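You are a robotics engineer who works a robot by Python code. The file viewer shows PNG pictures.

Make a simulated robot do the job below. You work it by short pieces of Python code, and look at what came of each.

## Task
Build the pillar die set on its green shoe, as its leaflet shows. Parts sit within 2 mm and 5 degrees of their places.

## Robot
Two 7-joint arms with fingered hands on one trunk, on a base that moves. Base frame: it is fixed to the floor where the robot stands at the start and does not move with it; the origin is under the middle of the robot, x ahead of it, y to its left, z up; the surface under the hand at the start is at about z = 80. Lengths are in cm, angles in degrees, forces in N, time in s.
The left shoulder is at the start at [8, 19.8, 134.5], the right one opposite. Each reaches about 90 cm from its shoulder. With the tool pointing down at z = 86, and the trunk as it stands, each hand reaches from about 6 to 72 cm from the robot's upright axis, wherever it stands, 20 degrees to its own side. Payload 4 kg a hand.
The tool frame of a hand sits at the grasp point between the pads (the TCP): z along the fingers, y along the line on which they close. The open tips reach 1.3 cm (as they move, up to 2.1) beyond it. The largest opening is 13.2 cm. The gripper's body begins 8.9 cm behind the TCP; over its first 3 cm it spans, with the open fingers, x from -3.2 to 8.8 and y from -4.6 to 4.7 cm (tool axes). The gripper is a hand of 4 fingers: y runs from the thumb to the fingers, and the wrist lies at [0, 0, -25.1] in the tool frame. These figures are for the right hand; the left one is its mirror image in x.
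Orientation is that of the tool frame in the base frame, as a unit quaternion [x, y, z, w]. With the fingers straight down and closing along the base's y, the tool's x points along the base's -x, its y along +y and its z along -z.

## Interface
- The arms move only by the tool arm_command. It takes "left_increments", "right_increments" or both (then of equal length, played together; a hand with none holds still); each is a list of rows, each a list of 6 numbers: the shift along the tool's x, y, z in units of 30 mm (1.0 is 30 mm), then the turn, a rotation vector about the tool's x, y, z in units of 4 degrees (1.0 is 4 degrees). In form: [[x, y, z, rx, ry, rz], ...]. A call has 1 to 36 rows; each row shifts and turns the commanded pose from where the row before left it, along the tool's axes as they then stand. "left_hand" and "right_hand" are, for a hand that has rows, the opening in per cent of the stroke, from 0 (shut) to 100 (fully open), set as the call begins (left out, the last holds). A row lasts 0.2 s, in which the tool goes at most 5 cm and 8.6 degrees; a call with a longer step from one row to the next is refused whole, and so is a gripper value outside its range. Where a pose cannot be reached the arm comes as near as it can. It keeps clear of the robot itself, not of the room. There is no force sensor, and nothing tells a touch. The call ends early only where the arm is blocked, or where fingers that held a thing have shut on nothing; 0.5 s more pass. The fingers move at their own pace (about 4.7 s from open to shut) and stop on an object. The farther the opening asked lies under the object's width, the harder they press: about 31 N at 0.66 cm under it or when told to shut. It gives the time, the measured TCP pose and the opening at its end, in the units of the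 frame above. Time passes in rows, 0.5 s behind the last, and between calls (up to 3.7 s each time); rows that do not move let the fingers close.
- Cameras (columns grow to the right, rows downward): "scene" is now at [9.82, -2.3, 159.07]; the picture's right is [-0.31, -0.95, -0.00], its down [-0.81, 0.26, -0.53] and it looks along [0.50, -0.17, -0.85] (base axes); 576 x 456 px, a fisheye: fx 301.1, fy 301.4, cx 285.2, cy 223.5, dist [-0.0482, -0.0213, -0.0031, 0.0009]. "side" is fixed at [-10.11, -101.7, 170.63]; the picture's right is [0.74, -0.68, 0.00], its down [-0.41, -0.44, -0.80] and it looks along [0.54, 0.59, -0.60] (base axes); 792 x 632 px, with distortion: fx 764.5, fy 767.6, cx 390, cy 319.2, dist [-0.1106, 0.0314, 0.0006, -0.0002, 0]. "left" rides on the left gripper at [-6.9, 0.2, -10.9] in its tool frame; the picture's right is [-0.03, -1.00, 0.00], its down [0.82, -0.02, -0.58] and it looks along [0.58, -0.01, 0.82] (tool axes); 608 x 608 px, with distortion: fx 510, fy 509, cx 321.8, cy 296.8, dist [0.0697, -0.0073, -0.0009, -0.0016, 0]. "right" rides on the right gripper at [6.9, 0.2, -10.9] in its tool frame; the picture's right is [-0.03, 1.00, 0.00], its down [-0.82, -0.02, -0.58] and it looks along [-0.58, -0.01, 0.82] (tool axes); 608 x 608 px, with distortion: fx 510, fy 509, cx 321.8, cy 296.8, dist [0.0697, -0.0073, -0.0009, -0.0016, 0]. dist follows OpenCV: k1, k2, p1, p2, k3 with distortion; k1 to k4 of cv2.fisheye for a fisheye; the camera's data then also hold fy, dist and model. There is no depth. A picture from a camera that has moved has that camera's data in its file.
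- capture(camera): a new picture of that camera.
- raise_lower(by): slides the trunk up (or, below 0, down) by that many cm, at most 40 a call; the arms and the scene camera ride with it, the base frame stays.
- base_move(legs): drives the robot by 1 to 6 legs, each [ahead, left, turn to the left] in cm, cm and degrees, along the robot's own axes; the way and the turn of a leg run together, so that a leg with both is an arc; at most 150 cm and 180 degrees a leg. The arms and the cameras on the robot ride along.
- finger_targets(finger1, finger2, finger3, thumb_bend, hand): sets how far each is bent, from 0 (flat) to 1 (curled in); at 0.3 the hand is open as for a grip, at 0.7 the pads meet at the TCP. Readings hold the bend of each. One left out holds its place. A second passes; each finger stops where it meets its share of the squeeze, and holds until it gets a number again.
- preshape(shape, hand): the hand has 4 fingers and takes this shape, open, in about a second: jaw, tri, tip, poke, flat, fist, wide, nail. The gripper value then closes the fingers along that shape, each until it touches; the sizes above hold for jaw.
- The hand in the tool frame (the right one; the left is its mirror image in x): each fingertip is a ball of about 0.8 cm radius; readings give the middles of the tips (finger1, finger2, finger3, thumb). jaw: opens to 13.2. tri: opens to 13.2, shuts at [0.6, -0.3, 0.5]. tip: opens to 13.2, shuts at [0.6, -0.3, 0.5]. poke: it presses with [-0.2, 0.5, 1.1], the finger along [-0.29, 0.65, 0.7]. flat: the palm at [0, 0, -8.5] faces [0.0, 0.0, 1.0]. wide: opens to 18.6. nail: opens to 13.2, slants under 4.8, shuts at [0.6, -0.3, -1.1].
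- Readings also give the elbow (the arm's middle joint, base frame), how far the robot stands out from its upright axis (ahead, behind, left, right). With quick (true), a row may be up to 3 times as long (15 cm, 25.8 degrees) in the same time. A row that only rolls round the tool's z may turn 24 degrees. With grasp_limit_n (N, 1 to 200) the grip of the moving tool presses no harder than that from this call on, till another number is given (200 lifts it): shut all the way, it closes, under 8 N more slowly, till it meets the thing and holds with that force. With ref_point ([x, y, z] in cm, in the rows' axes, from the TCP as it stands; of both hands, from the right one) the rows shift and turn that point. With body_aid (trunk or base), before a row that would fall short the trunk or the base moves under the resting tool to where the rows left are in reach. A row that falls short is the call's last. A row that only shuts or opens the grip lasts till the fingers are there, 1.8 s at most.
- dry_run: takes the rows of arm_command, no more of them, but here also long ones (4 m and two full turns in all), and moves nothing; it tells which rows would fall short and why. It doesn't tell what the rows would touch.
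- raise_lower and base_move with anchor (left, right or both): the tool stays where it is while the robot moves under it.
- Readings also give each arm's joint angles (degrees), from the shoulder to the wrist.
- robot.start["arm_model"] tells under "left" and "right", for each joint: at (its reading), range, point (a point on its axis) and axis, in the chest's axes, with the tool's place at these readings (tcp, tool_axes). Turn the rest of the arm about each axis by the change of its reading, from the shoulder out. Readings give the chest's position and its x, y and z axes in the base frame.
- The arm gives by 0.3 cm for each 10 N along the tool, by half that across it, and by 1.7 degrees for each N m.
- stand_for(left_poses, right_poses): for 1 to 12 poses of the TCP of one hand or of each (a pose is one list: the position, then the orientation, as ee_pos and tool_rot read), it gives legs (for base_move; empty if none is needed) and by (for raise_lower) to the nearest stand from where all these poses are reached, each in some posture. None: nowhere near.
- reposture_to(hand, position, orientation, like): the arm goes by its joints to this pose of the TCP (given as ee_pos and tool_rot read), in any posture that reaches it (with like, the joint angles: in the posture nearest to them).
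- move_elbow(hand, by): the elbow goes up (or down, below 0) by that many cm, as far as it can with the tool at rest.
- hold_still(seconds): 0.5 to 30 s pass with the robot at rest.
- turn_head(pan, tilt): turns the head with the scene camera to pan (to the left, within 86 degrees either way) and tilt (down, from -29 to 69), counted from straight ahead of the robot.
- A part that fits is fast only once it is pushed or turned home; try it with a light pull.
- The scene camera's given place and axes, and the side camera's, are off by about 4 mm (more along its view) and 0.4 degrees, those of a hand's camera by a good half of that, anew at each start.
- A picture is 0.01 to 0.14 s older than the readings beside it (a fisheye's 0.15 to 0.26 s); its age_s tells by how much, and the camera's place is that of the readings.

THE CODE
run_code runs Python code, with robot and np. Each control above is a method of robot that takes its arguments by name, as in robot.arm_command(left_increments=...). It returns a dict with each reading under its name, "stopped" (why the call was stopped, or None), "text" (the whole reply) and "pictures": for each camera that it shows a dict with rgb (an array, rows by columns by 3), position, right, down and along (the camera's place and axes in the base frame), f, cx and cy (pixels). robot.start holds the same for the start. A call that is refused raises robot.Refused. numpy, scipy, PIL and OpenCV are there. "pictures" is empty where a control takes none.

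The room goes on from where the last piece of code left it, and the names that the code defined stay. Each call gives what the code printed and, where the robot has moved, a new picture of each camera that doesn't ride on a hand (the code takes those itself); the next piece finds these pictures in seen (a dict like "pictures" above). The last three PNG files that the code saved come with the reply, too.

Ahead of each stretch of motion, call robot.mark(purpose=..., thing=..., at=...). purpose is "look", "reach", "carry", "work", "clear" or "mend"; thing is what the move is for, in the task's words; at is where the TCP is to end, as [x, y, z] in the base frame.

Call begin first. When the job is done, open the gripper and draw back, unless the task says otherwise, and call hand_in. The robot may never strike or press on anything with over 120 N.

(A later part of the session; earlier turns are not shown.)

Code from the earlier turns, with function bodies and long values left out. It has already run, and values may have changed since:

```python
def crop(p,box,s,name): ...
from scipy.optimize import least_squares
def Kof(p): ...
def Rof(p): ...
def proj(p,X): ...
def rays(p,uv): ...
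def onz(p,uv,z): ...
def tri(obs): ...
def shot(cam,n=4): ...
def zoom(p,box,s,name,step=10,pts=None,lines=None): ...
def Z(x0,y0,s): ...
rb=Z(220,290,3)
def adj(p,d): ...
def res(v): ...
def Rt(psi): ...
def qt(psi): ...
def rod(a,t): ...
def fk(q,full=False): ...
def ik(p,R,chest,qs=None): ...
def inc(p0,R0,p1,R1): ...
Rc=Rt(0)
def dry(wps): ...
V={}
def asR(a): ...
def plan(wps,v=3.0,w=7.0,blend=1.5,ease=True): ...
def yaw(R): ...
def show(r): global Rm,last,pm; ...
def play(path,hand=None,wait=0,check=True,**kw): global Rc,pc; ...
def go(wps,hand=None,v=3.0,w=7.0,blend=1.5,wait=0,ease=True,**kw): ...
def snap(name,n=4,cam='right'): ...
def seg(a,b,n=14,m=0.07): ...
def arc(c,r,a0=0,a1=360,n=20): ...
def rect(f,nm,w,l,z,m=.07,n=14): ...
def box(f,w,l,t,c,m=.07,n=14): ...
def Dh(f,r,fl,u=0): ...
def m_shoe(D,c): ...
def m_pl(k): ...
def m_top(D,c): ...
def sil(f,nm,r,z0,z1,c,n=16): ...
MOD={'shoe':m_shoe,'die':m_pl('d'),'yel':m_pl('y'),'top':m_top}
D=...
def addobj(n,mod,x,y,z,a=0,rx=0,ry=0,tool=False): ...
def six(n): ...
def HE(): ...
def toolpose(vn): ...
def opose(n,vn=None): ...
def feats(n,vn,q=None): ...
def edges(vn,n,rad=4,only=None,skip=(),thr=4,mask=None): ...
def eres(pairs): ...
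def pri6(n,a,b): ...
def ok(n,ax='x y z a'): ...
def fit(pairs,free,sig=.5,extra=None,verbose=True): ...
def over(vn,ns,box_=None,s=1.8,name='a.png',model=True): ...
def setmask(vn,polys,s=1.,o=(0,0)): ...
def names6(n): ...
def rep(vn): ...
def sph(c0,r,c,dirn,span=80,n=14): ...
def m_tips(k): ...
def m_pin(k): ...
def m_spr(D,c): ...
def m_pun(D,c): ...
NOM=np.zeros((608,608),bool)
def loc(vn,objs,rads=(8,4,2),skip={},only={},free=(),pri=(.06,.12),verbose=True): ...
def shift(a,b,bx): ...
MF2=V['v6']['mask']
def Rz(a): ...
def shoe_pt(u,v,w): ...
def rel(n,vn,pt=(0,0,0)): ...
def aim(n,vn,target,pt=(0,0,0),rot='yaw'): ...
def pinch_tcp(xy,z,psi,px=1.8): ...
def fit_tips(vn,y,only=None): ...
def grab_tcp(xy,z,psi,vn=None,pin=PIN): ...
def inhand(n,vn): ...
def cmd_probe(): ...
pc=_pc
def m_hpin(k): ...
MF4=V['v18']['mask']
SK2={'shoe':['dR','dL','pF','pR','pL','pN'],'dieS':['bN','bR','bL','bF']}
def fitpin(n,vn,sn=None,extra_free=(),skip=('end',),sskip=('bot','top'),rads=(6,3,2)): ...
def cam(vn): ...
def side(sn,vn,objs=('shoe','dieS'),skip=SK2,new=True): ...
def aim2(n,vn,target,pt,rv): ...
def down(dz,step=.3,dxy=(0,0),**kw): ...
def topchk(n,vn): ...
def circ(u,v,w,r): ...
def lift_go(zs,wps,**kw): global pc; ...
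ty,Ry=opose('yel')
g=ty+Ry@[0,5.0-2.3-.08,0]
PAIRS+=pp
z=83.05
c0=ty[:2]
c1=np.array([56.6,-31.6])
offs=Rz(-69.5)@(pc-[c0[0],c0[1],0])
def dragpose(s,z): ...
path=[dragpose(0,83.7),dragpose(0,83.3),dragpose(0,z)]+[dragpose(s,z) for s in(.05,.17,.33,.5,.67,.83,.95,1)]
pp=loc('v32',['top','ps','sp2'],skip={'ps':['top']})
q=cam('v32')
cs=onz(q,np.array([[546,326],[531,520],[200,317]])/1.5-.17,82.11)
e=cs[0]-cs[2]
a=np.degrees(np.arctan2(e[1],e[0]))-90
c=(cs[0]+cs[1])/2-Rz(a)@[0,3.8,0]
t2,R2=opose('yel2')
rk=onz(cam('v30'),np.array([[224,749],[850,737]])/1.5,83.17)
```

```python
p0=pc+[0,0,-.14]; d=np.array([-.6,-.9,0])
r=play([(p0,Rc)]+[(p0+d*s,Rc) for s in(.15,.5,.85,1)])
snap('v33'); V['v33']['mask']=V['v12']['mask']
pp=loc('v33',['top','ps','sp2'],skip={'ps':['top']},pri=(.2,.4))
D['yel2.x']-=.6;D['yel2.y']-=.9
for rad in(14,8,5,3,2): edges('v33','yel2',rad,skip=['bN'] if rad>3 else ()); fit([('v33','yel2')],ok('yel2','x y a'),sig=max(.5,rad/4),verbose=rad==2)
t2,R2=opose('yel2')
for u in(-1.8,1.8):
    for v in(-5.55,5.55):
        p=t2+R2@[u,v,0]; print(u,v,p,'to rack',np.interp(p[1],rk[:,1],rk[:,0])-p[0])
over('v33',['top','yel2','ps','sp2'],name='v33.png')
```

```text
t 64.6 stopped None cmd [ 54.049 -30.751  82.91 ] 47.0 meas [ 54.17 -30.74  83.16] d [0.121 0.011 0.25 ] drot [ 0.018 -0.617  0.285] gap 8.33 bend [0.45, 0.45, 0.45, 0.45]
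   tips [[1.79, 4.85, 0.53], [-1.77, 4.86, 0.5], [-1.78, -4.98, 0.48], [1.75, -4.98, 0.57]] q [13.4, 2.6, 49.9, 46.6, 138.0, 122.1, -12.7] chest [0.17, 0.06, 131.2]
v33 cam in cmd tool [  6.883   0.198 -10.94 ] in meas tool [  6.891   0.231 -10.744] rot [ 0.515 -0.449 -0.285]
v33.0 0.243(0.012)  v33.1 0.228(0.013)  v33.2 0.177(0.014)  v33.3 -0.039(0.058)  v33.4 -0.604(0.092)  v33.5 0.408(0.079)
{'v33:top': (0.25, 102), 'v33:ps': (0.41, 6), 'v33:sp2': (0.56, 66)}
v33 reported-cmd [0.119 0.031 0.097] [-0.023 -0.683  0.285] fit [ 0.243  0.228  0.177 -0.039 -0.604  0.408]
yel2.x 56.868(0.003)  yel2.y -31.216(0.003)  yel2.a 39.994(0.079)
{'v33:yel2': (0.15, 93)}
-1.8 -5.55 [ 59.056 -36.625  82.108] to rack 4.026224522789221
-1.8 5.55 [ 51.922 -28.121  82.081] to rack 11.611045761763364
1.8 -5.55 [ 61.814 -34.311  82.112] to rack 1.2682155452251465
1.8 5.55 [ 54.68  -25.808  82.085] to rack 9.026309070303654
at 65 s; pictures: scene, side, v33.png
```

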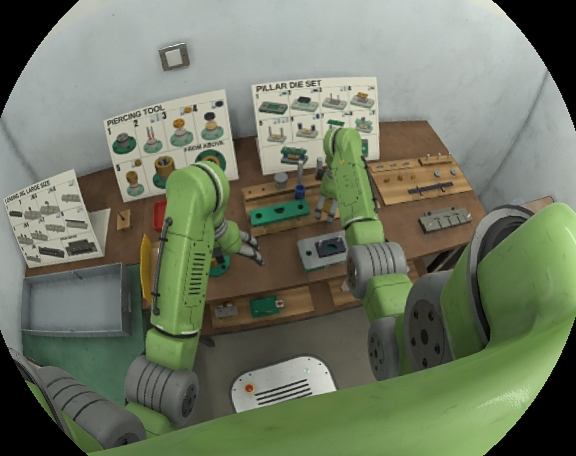

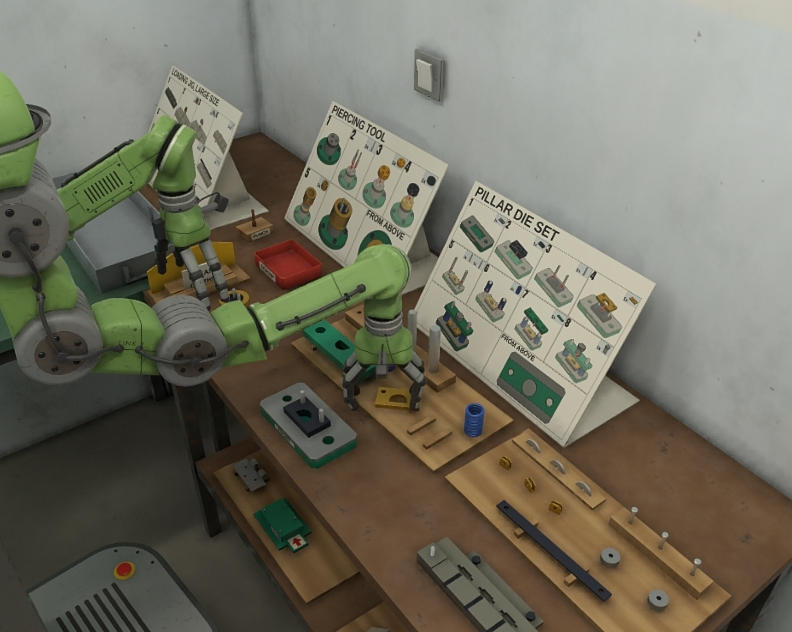

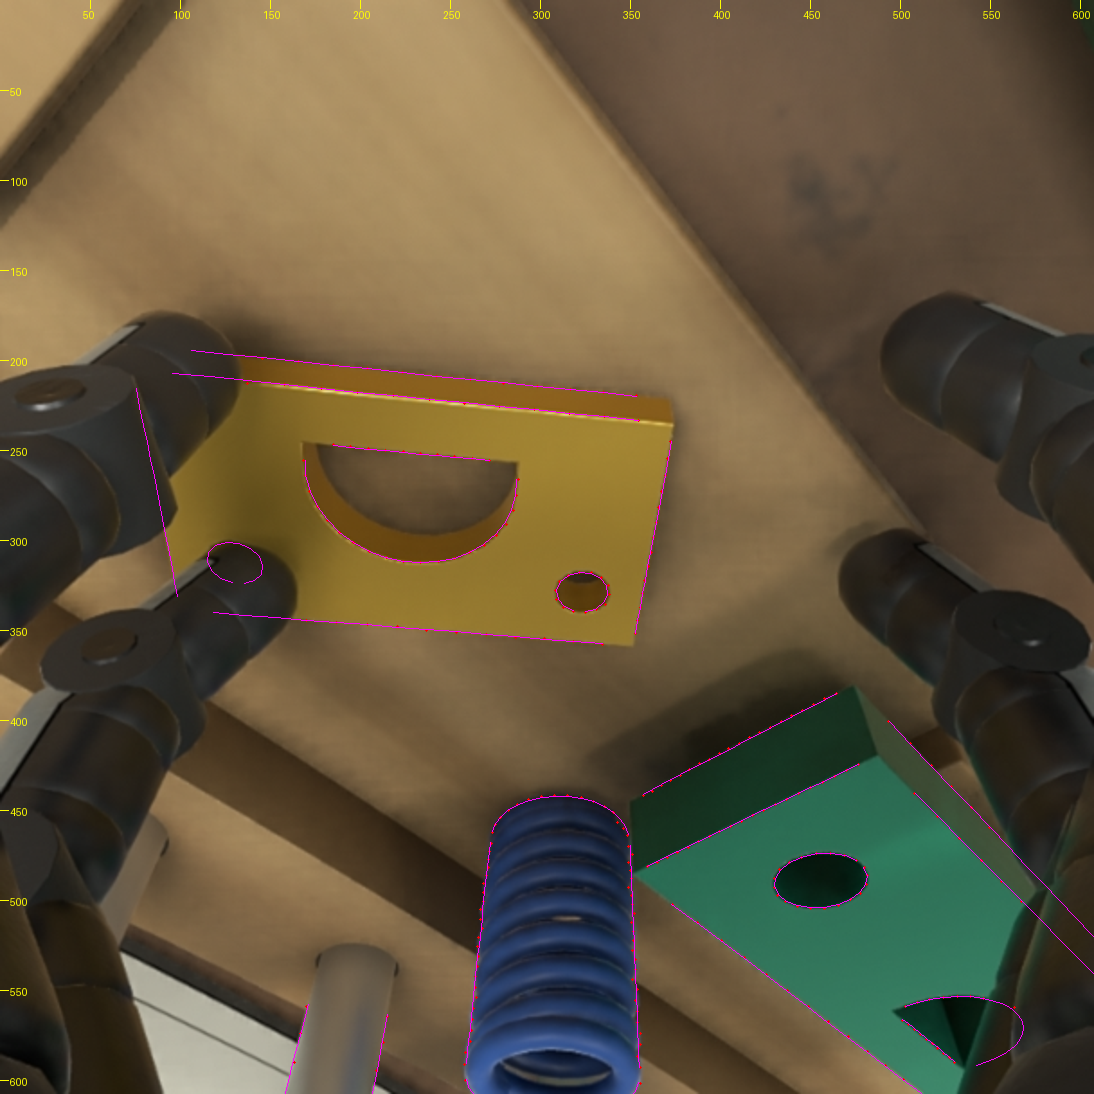

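```python
a=D['yel2.a']; g=grab_tcp(t2,82.42,a,None,np.array([-.03,.07,0]))-[.06,.06,0]
robot.mark(purpose='reach',thing='yellow plate',at=[float(x) for x in g])
r=lift_go((.45,),[(pc+[.3,0,1.0],47),(g+[0,0,1.4],a),(g,a)],v=.9,w=4,blend=.3)
snap('v34'); V['v34']['mask']=V['v12']['mask']
pp=loc('v34',['top','ps','pb','sp2'],skip={'ps':['top'],'pb':['top']})
for rad in(8,5,3,2): edges('v34','yel2',rad,skip=['bN'] if rad>3 else ()); fit([('v34','yel2')],ok('yel2','x y z a'),sig=max(.5,rad/4),verbose=rad==2)
print(inhand('yel2','v34'))
```

```text
t 66.5 stopped None cmd [ 56.876 -31.311  82.42 ] 39.99 meas [ 56.92 -31.34  82.35] d [ 0.044 -0.029 -0.07 ] drot [ 0.186 -0.176  0.1  ] gap 8.32 bend [0.45, 0.45, 0.45, 0.45]
   tips [[1.81, 4.93, 0.57], [-1.77, 4.86, 0.5], [-1.76, -4.9, 0.47], [1.75, -4.98, 0.57]] q [13.4, 12.0, 42.3, 42.2, 140.1, 118.5, -3.5] chest [0.26, -0.03, 131.09]
v34 cam in cmd tool [  6.935   0.285 -10.85 ] in meas tool [  6.901   0.353 -10.951] rot [ 0.154 -0.363 -0.074]
v34.0 0.101(0.013)  v34.1 0.145(0.014)  v34.2 0.014(0.018)  v34.3 0.041(0.093)  v34.4 -0.110(0.085)  v34.5 0.071(0.093)
{'v34:top': (0.47, 24), 'v34:ps': (0.62, 5), 'v34:pb': (0.59, 10), 'v34:sp2': (0.55, 67)}
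v34 reported-cmd [-0.015  0.071 -0.005] [ 0.115 -0.377  0.074] fit [ 0.101  0.145  0.014  0.041 -0.11   0.071]
yel2.x 56.740(0.003)  yel2.y -31.242(0.003)  yel2.z 82.104(0.006)  yel2.a 38.865(0.050)
{'v34:yel2': (0.19, 128)}
(array([-0.231,  0.095, -0.329]), array([[ 1.   ,  0.021,  0.001],
       [-0.021,  1.   ,  0.002],
       [-0.001, -0.002,  1.   ]]))
at 67 s; pictures: scene, side, v34.png
```

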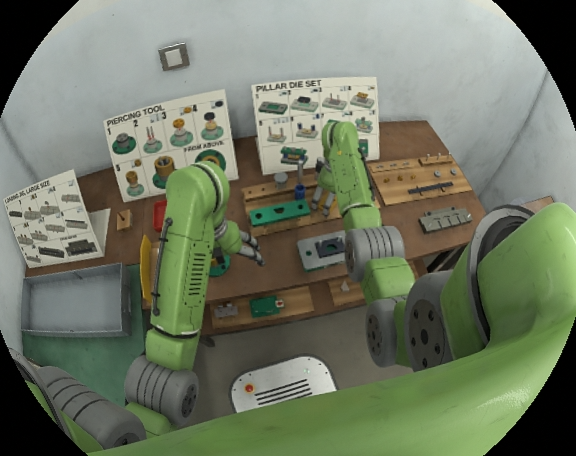

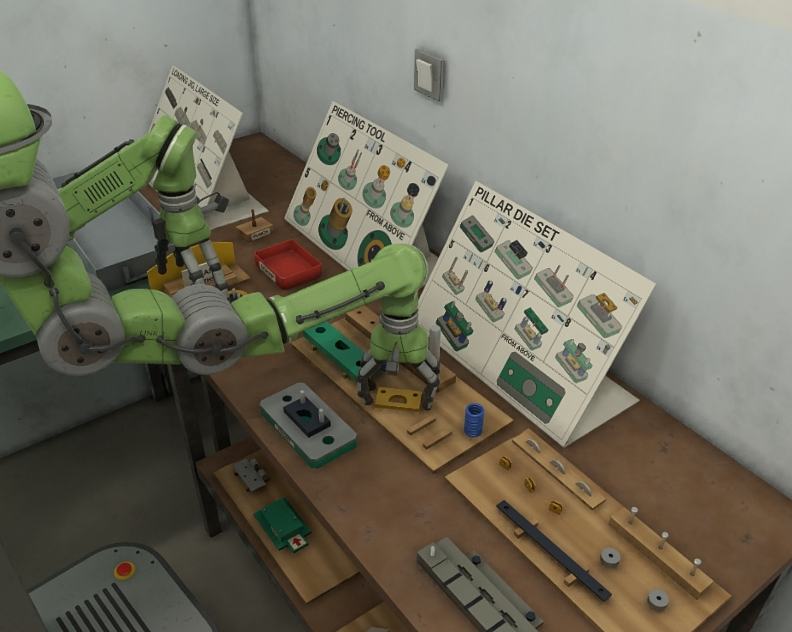

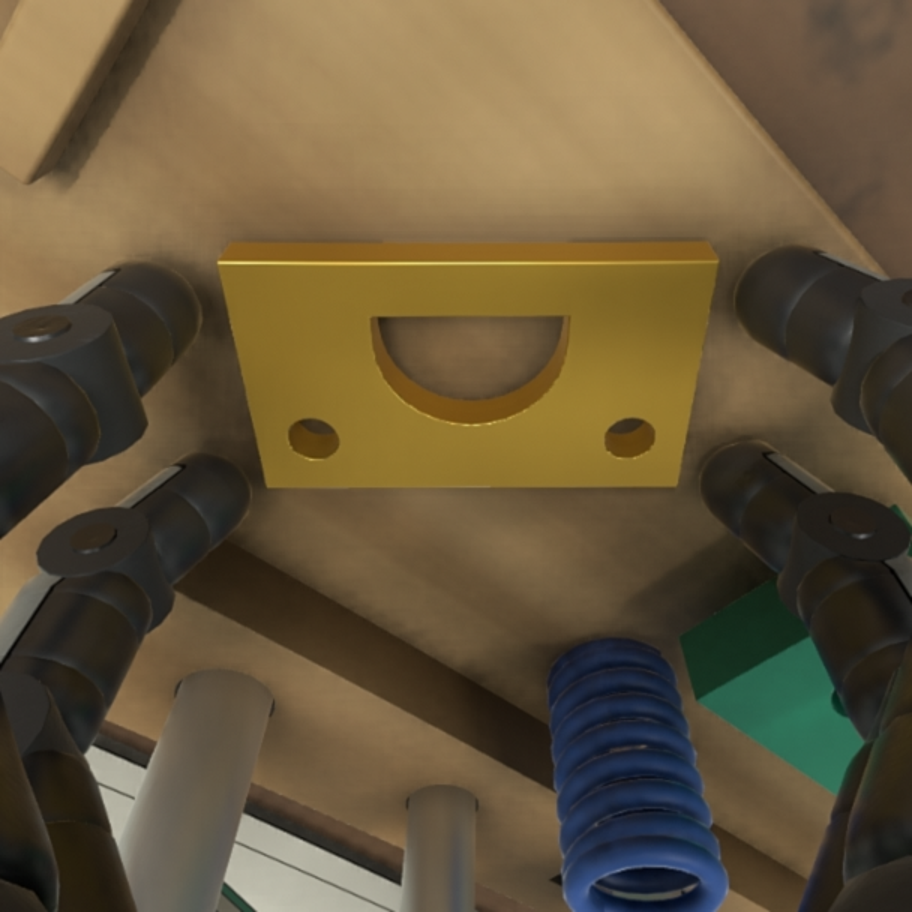

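```python
r=play([(pc+Rz(a)@[-.19,.02,-.02],Rt(a-1.1))],hand=0,wait=5,grasp_limit_n=16)
snap('v35')
addobj('yH','yel',-.04,.07,-.31,0,tool=True)
def fitplate(n,vn,rads=(8,4,2),skip=(),ax='x y z a rx ry',mask=NOM):
    for rad in rads: edges(vn,n,rad,mask=mask,thr=3,skip=list(skip)+(['bN'] if rad>3 else [])); fit([(vn,n)],ok(n,ax),sig=max(.5,rad/4),verbose=rad==rads[-1])
fitplate('yH','v35')
```

```text
t 68.0 stopped None cmd [ 56.718 -31.418  82.4  ] 38.89 meas [ 56.76 -31.44  82.45] d [ 0.042 -0.022  0.05 ] drot [ 0.184 -0.178  0.005] gap 6.95 bend [0.49, 0.49, 0.49, 0.49]
   tips [[1.81, 4.26, 0.49], [-1.78, 4.21, 0.51], [-1.86, -4.31, 0.52], [1.84, -4.28, 0.51]] q [13.5, 11.8, 42.3, 42.4, 139.9, 118.8, -2.5] chest [0.21, 0.01, 131.09]
v35 cam in cmd tool [  6.962   0.269 -10.83 ] in meas tool [  6.933   0.319 -10.811] rot [ 0.024 -0.211  0.066]
yH.x -0.118(0.005)  yH.y 0.042(0.005)  yH.z -0.345(0.009)  yH.a 0.023(0.113)  yH.rx -0.025(0.205)  yH.ry 0.287(0.147)
{'v35:yH': (0.21, 118)}
at 68 s; pictures: scene, side, v35.png
```

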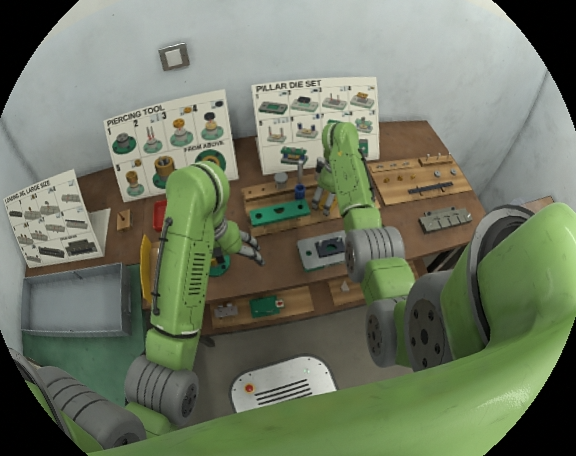

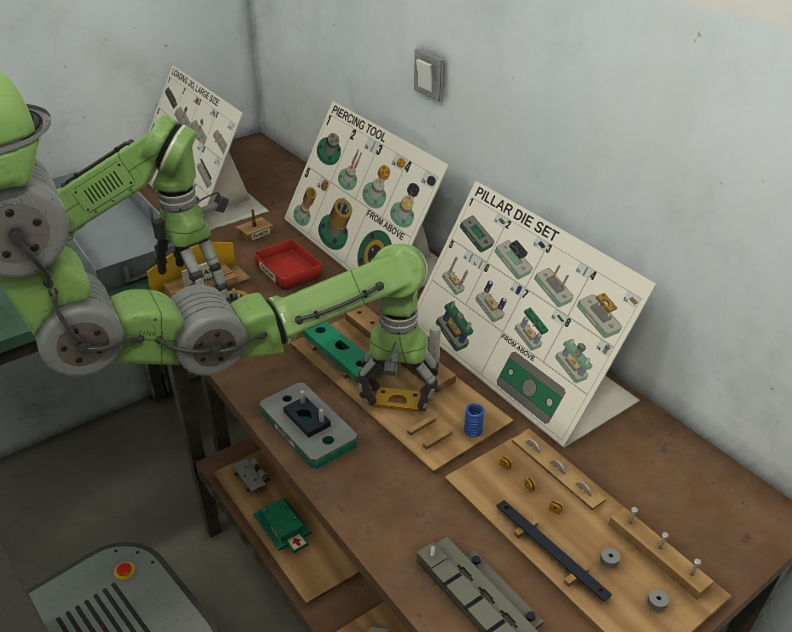

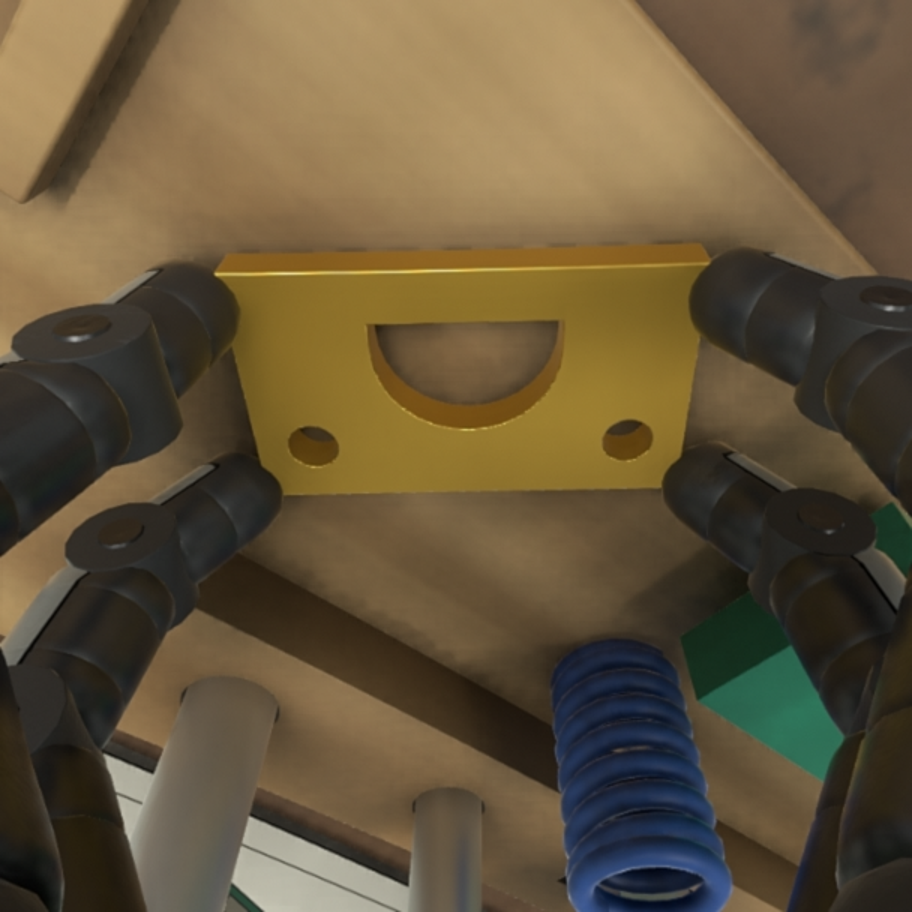

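```python
robot.mark(purpose='carry',thing='yellow plate',at=[41.8,-25.4,84.8])
r=play([(pc+[0,0,z],Rc) for z in(.3,.8,1.4)])
snap('v36'); fitplate('yH','v36')
```

```text
t 69.1 stopped None cmd [ 56.718 -31.418  83.8  ] 38.89 meas [ 56.55 -31.33  83.64] d [-0.168  0.088 -0.16 ] drot [ 0.038 -0.108  0.005] gap 5.74 bend [0.53, 0.53, 0.52, 0.52]
   tips [[1.7, 3.6, 0.57], [-1.76, 3.53, 0.55], [-1.8, -3.96, 0.6], [1.75, -3.53, 0.53]] q [13.4, 11.0, 44.4, 42.8, 138.4, 121.3, -4.0] chest [0.3, -0.05, 131.08]
v36 cam in cmd tool [  7.023   0.305 -10.64 ] in meas tool [  6.927   0.125 -10.813] rot [ 0.167 -0.12   0.021]
yH.x -0.146(0.008)  yH.y 0.101(0.009)  yH.z -0.288(0.015)  yH.a 1.614(0.180)  yH.rx 2.294(0.460)  yH.ry -6.379(0.442)
{'v36:yH': (0.31, 35)}
at 69 s; pictures: scene, side, v36.png
```

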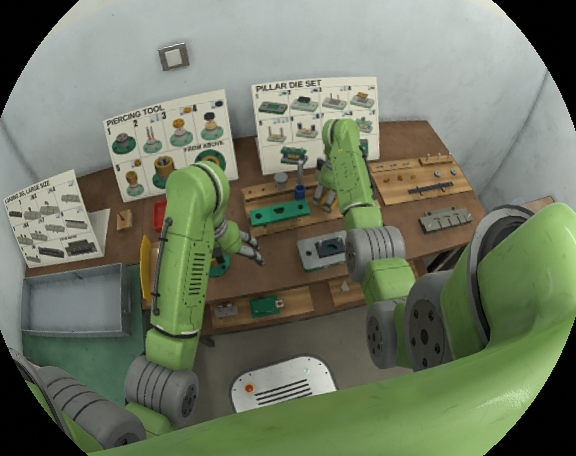

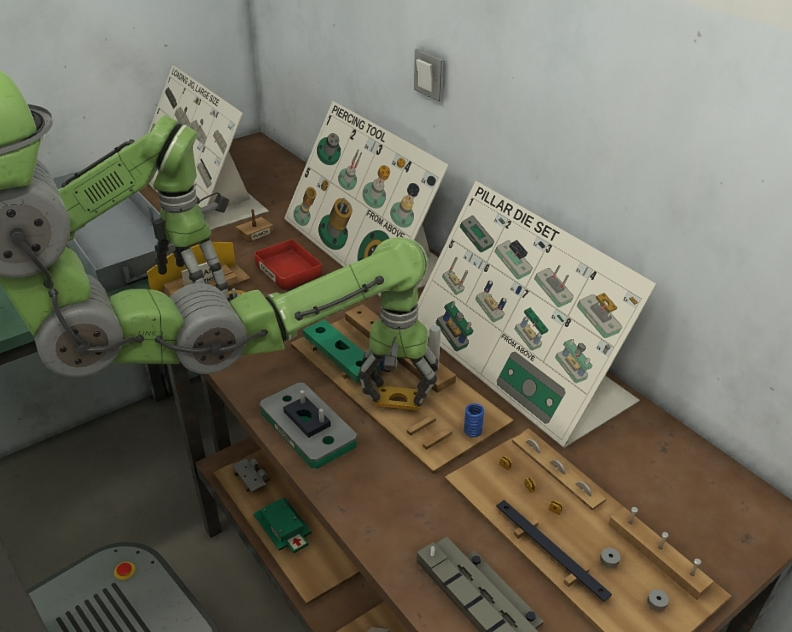

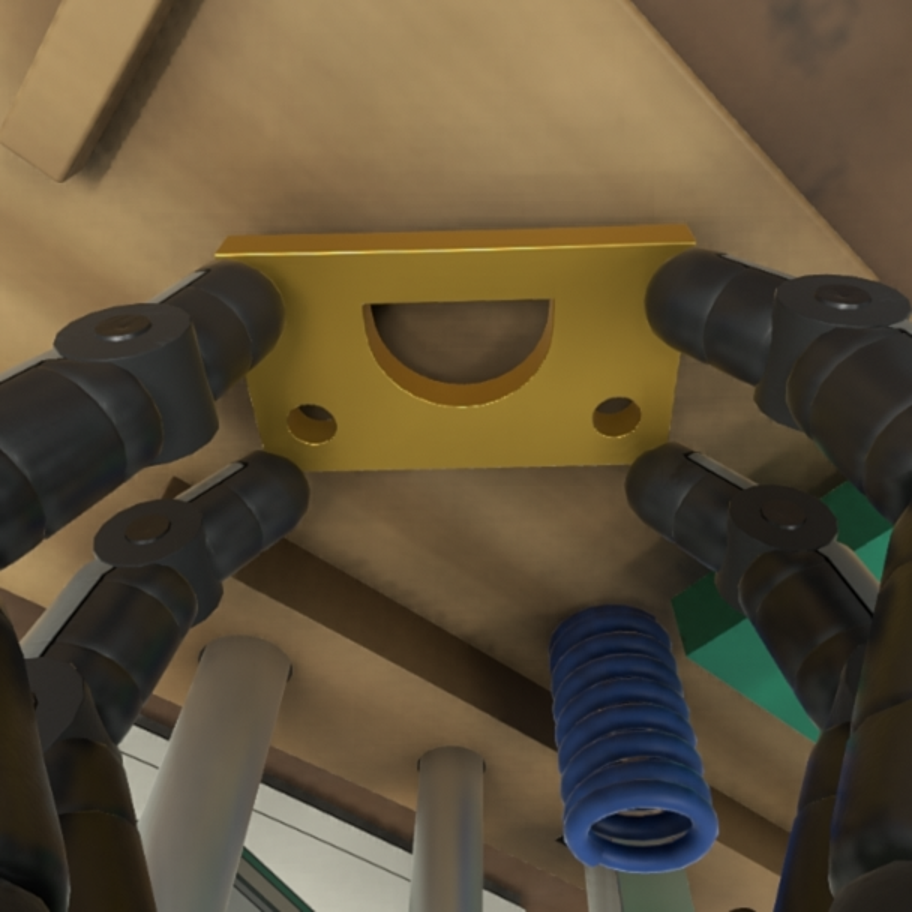

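```python
snap('v37'); V['v37']['mask']=MF4
pri6('v37',.06,.12)
for i in range(6): D['v37.%d'%i]=D['v34.%d'%i]
for rad in(12,8,5,3,2): edges('v37','yel2',rad,skip=['bN'] if rad>3 else ()); fit([('v37','yel2')],ok('yel2','x y a'),sig=max(.5,rad/4),verbose=rad==2)
print(inhand('yel2','v37'))
print(robot.dry_run(right_increments=[[0]*6])['text'])
```

```text
v37 cam in cmd tool [  7.023   0.305 -10.64 ] in meas tool [  6.927   0.125 -10.813] rot [ 0.167 -0.12   0.021]
yel2.x 56.698(0.010)  yel2.y -31.012(0.011)  yel2.a 39.171(0.109)
{'v37:yel2': (0.46, 26)}
(array([ 0.067,  0.28 , -1.709]), array([[ 1.   , -0.004,  0.001],
       [ 0.004,  1.   ,  0.002],
       [-0.001, -0.002,  1.   ]]))
every row is in reach
right fingertips at the last pose, as now bent (base frame): [[53.0, -29.7, 83.2], [55.9, -27.5, 83.2], [60.5, -33.3, 83.2], [57.6, -35.3, 83.2]]
at 69 s; pictures: scene, side, v37.png
```

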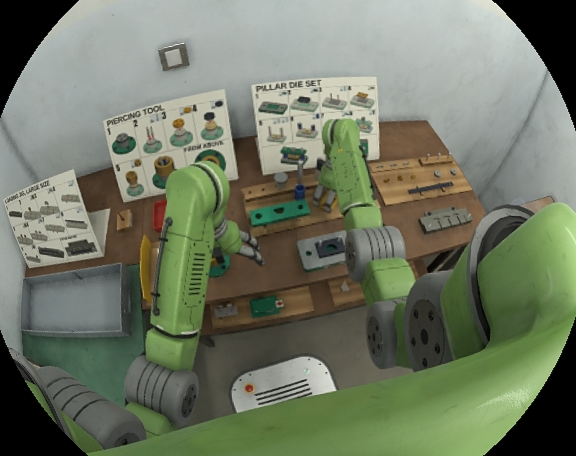

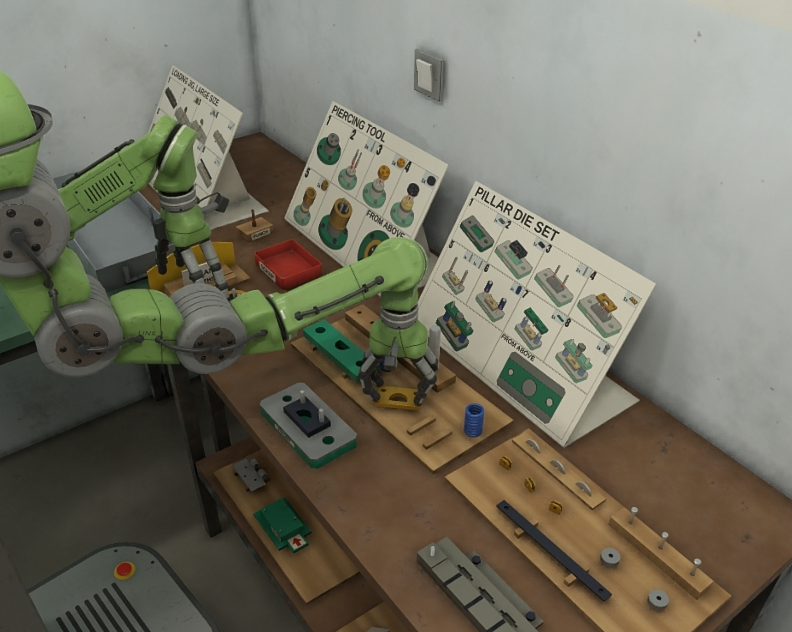

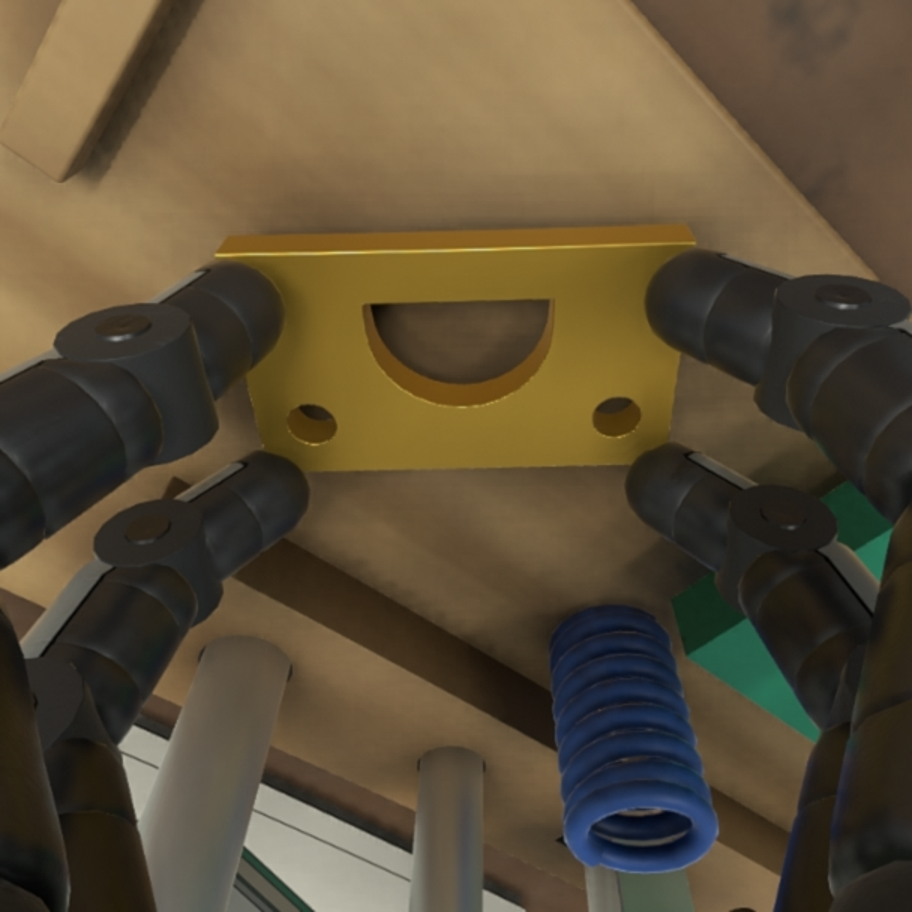

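```python
def initpts(n,vn,L,uv,ax='x y z a rx ry'):
    fr=ok(n,ax); q=cam(vn)
    def f(x):
        D.update(zip(fr,x)); t,R=opose(n,vn); return (proj(q,np.array(L)@R.T+t)-uv).ravel()
    s=least_squares(f,[D[k] for k in fr]); f(s.x); print(s.x,np.abs(s.fun).max())
initpts('yH','v37',[[-2.2,-3.8,0],[-2.2,3.8,0],[1.1,-2.8,0],[1.1,2.8,0]],np.array([[217,255],[696,243],[312,424],[616,417]])/1.5-.17)
fitplate('yH','v37',rads=(4,3,2))
pp=loc('v37',['top','ps','pb','sp2'],skip={'ps':['top'],'pb':['top']},pri=(.2,.2))
print(opose('yH','v37')[0])
side('s37','v37'); over('s37',['yH'],(350,350,445,425),11,name='b.png'); over('v37',['yH'],(100,120,520,380),3)
```

```text
[-0.162 -0.057 -0.994 -0.149 -0.765  0.733] 0.7289363875621859
yH.x -0.227(0.006)  yH.y -0.080(0.005)  yH.z -0.910(0.011)  yH.a 0.321(0.108)  yH.rx 0.132(0.209)  yH.ry 0.671(0.170)
{'v37:yH': (0.2, 112)}
v37.0 0.095(0.036)  v37.1 0.164(0.046)  v37.2 0.037(0.044)  v37.3 -0.109(0.163)  v37.4 -0.095(0.175)  v37.5 0.087(0.161)
{'v37:ps': (0.29, 11), 'v37:sp2': (0.65, 34)}
v37 reported-cmd [-0.122 -0.008 -0.245] [-0.054 -0.198 -0.021] fit [ 0.095  0.164  0.037 -0.109 -0.095  0.087]
[ 56.688 -31.461  82.927]
s37.u 0.011(0.035)  s37.v 0.090(0.027)
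{'s37:shoe': (0.1, 120), 's37:dieS': (0.19, 111)}
at 69 s; pictures: b.png, a.png
```

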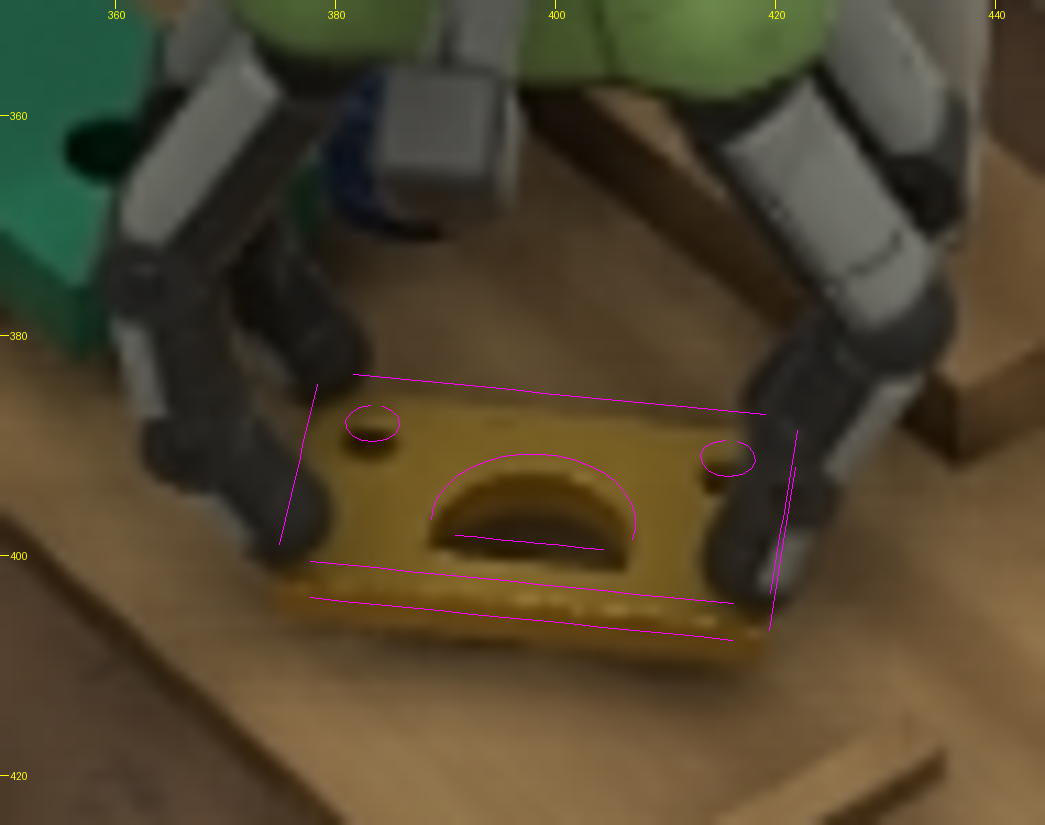

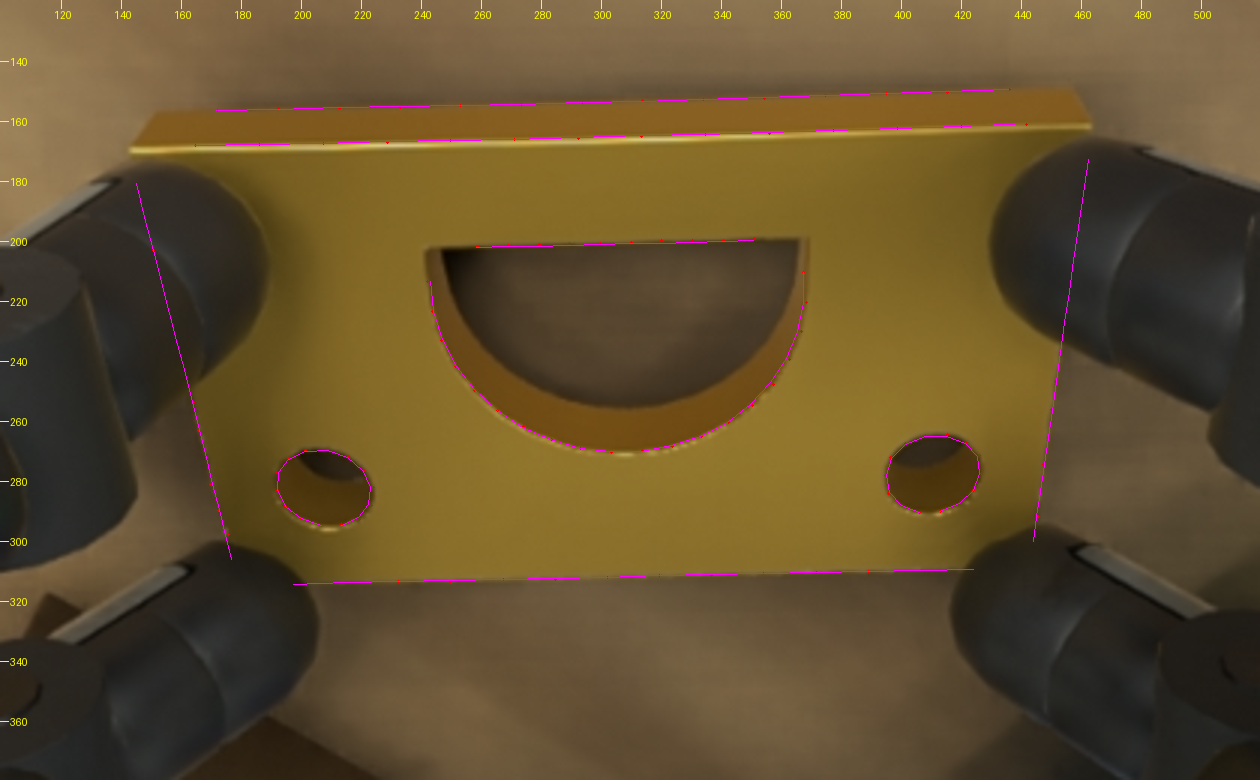

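```python
def m_bat(D,c):
    f={}; box(f,D['bl'],D['bw'],D['bt'],c,.15,10); return f
MOD['bat']=m_bat; D.update(bl=5.6,bw=1.0,bt=.8)
q1=cam('v1'); q0=cam('v0')
c1=tri([(q1,np.array([253,249])/1.5-.17),(q0,rb(180,226))]); c2=tri([(q1,np.array([363,322])/1.5-.17),(q0,rb(370,234))]); c3=tri([(q1,np.array([445,214])/1.5-.17),(q0,rb(384,65))]); c4=tri([(q1,np.array([330,126])/1.5-.17),(q0,rb(179,59))])
print(c1,c2,c3,c4)
addobj('bat1','bat',*((c1[0]+c4[0])/2+[0,.5,0]),-3.7);addobj('bat2','bat',*((c2[0]+c3[0])/2-[0,.5,0]),-3.7)
prs=[(v,o) for v in('v0','v1','s1') for o in('bat1','bat2')]+[('v2','bat2'),('v3','bat2')]
for rad in(4,2):
    for a_,b_ in prs: edges(a_,b_,rad if a_[0]=='v' else 1.5)
    fit(prs,ok('bat1')+ok('bat2')+['bl','bw','bt'],verbose=rad==2)
V['v37']['mask']=MF2
pp=loc('v37',['top','ps','pb','sp2','bat2'],skip={'ps':['top'],'pb':['top']},pri=(.2,.2),rads=(12,6,3,2))
print(opose('yH','v37')[0])
over('v37',['top','ps','pb','sp2','bat2'])
```

```text
(array([ 57.741, -43.003,  82.07 ]), [0.74, 0.49]) (array([ 58.13 , -38.123,  82.057]), [0.68, 0.5]) (array([ 52.641, -37.736,  82.009]), [0.14, 0.1]) (array([ 52.226, -42.601,  82.184]), [1.39, 0.88])
bat1.x 55.057(0.009)  bat1.y -42.389(0.005)  bat1.z 82.092(0.017)  bat1.a -3.725(0.210)  bat2.x 55.315(0.004)  bat2.y -38.409(0.003)  bat2.z 82.100(0.010)  bat2.a -3.697(0.109)  bl 5.544(0.006)  bw 0.961(0.004)  bt 0.709(0.011)
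{'v0:bat1': (0.07, 50), 'v0:bat2': (0.1, 50), 'v1:bat1': (0.07, 50), 'v1:bat2': (0.14, 60), 's1:bat1': (0.09, 52), 's1:bat2': (0.08, 59), 'v2:bat2': (0.16, 30), 'v3:bat2': (0.1, 32)}
v37.0 0.125(0.005)  v37.1 0.176(0.006)  v37.2 -0.250(0.009)  v37.3 0.109(0.075)  v37.4 -0.072(0.097)  v37.5 0.177(0.049)
{'v37:top': (0.35, 16), 'v37:ps': (0.24, 10), 'v37:pb': (0.39, 14), 'v37:sp2': (0.58, 78), 'v37:bat2': (0.08, 24)}
v37 reported-cmd [-0.122 -0.008 -0.245] [-0.054 -0.198 -0.021] fit [ 0.125  0.176 -0.25   0.109 -0.072  0.177]
[ 56.718 -31.445  82.639]
at 69 s; pictures: a.png
```

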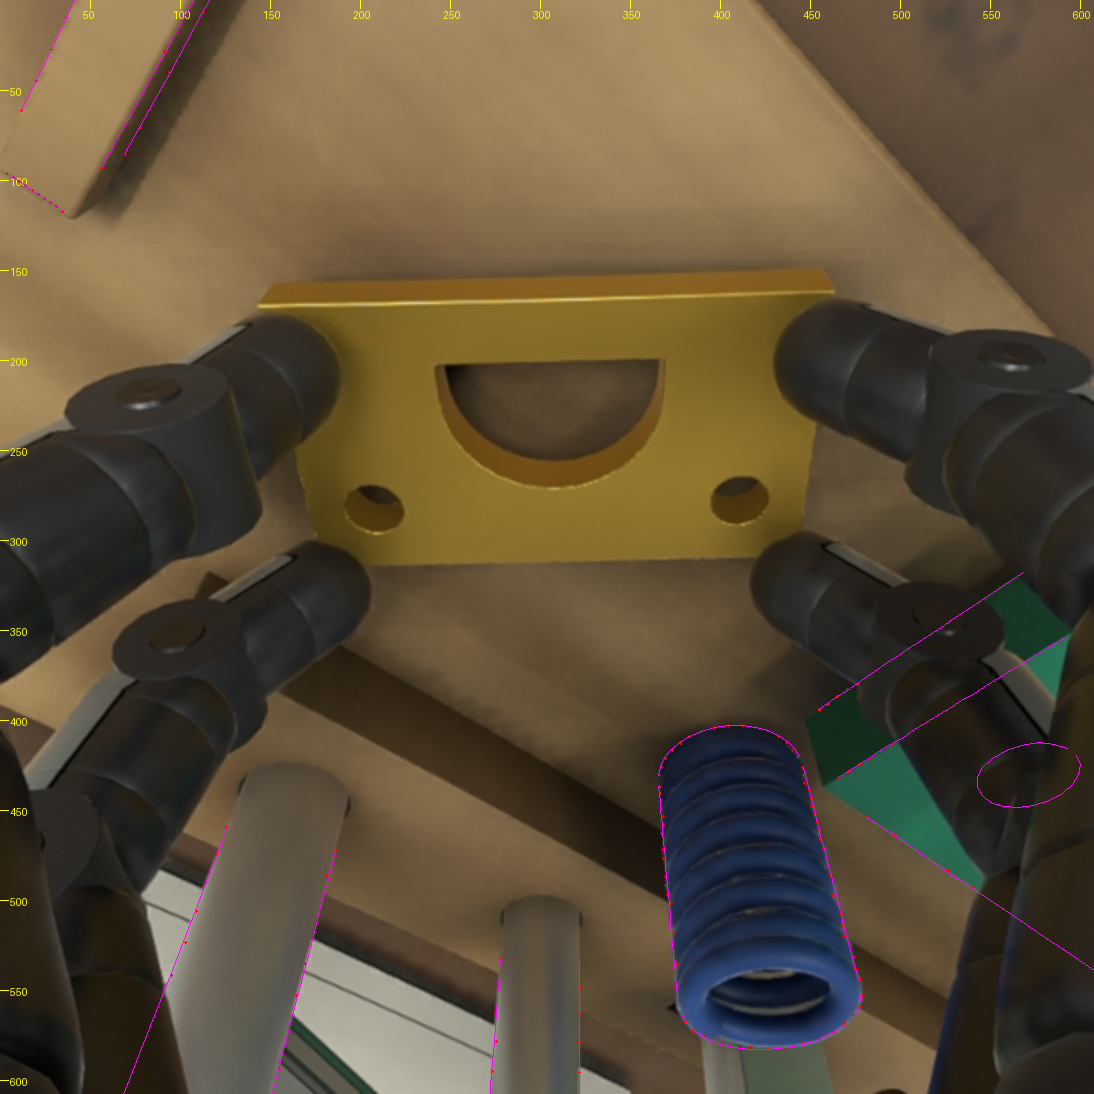

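```python
bc=(opose('bat1')[0]+opose('bat2')[0])/2
g=grab_tcp(bc,83.85,-3.7,None,np.array([-.22,-.08,0]))-[.05,.1,0]
robot.mark(purpose='mend',thing='yellow plate',at=[float(x) for x in g])
r=lift_go((.25,.55),[(g+[0,0,.45],-3.7),(g,-3.7)],v=1.2,w=6,blend=.25)
snap('v38');
```

```text
t 71.8 stopped None cmd [ 55.361 -40.433  83.85 ] -3.7 meas [ 55.27 -40.49  83.87] d [-0.091 -0.057  0.02 ] drot [-0.111  0.118 -0.084] gap 5.77 bend [0.53, 0.53, 0.51, 0.52]
   tips [[1.7, 3.6, 0.57], [-1.8, 3.62, 0.51], [-1.8, -3.96, 0.6], [1.75, -3.68, 0.53]] q [23.7, 16.9, 38.0, 42.9, 138.7, 120.7, 28.8] chest [0.19, -0.15, 131.39]
v38 cam in cmd tool [  6.905   0.148 -10.87 ] in meas tool [  6.839   0.178 -10.837] rot [ 0.046 -0.11   0.122]
at 72 s; pictures: scene, side, v38.png
```

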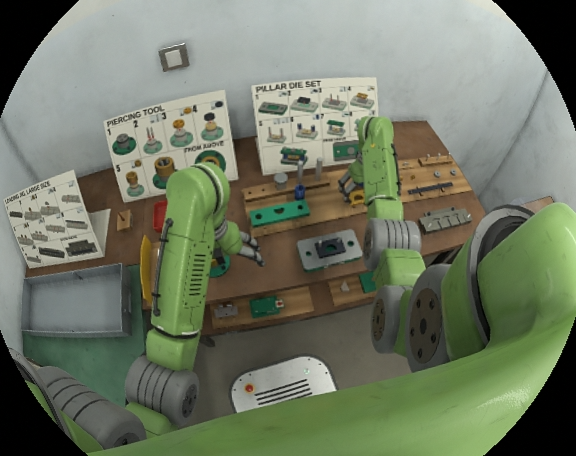

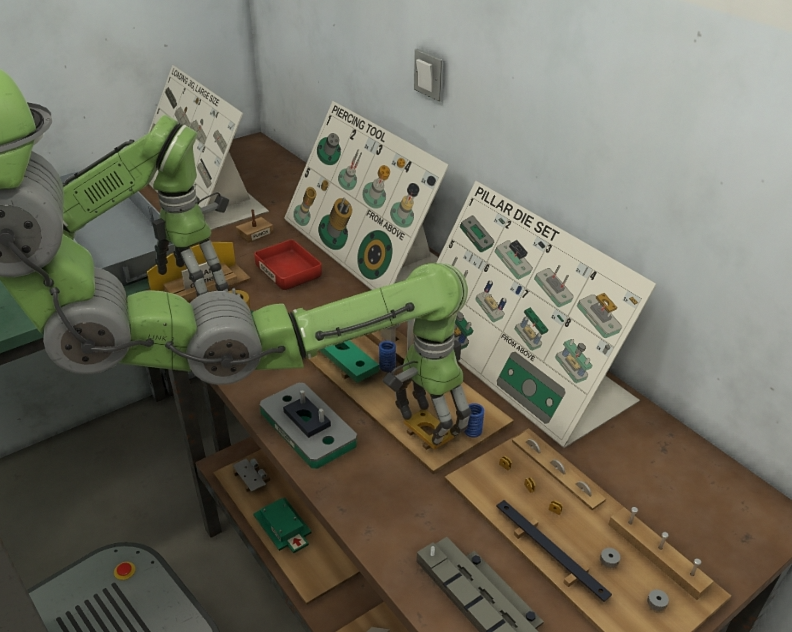

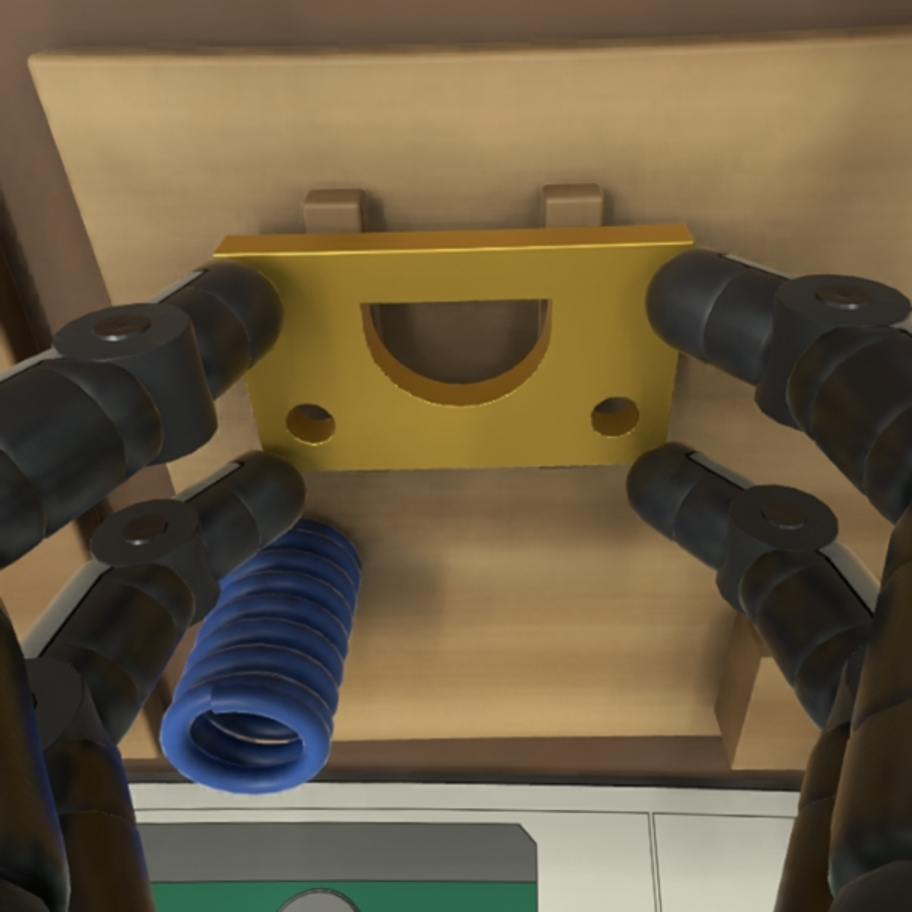

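```python
r=play([(pc+[0,0,-.08],Rc)],hand=64,wait=3)
g=pc+Rz(-3.7)@[-.17,-.15,0]; g[2]=82.5
r=go([(g,-3.7)],v=.6)
snap('v39'); D.update({'yH.x':-.05,'yH.y':.07,'yH.z':.33,'yH.rx':0,'yH.ry':0}); fitplate('yH','v39',rads=(12,8,4,2))
```

```text
t 73.7 stopped None cmd [ 55.361 -40.433  83.77 ] -3.7 meas [ 55.32 -40.51  83.67] d [-0.041 -0.077 -0.1  ] drot [0.    0.    0.034] gap 8.64 bend [0.44, 0.44, 0.44, 0.44]
   tips [[1.83, 5.06, 0.46], [-1.86, 5.11, 0.53], [-1.76, -5.01, 0.51], [1.83, -4.96, 0.55]] q [23.7, 17.1, 37.6, 42.8, 138.9, 120.4, 28.9] chest [0.21, -0.14, 131.39]
t 75.0 stopped None cmd [ 55.181 -40.572  82.5  ] -3.7 meas [ 55.15 -40.51  82.48] d [-0.031  0.062 -0.02 ] drot [0.    0.    0.034] gap 8.64 bend [0.44, 0.44, 0.44, 0.44]
   tips [[1.83, 5.06, 0.46], [-1.86, 5.11, 0.53], [-1.76, -5.01, 0.51], [1.83, -4.96, 0.55]] q [23.8, 17.2, 35.9, 42.9, 140.2, 118.1, 30.0] chest [0.2, -0.14, 131.39]
v39 cam in cmd tool [  6.94    0.214 -10.88 ] in meas tool [  6.904   0.159 -10.9  ] rot [ 0.069  0.013 -0.099]
yH.x -0.042(0.004)  yH.y -0.097(0.004)  yH.z 0.449(0.006)  yH.a 0.162(0.086)  yH.rx -0.113(0.154)  yH.ry -0.079(0.116)
{'v39:yH': (0.21, 128)}
at 75 s; pictures: scene, side, v39.png
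```

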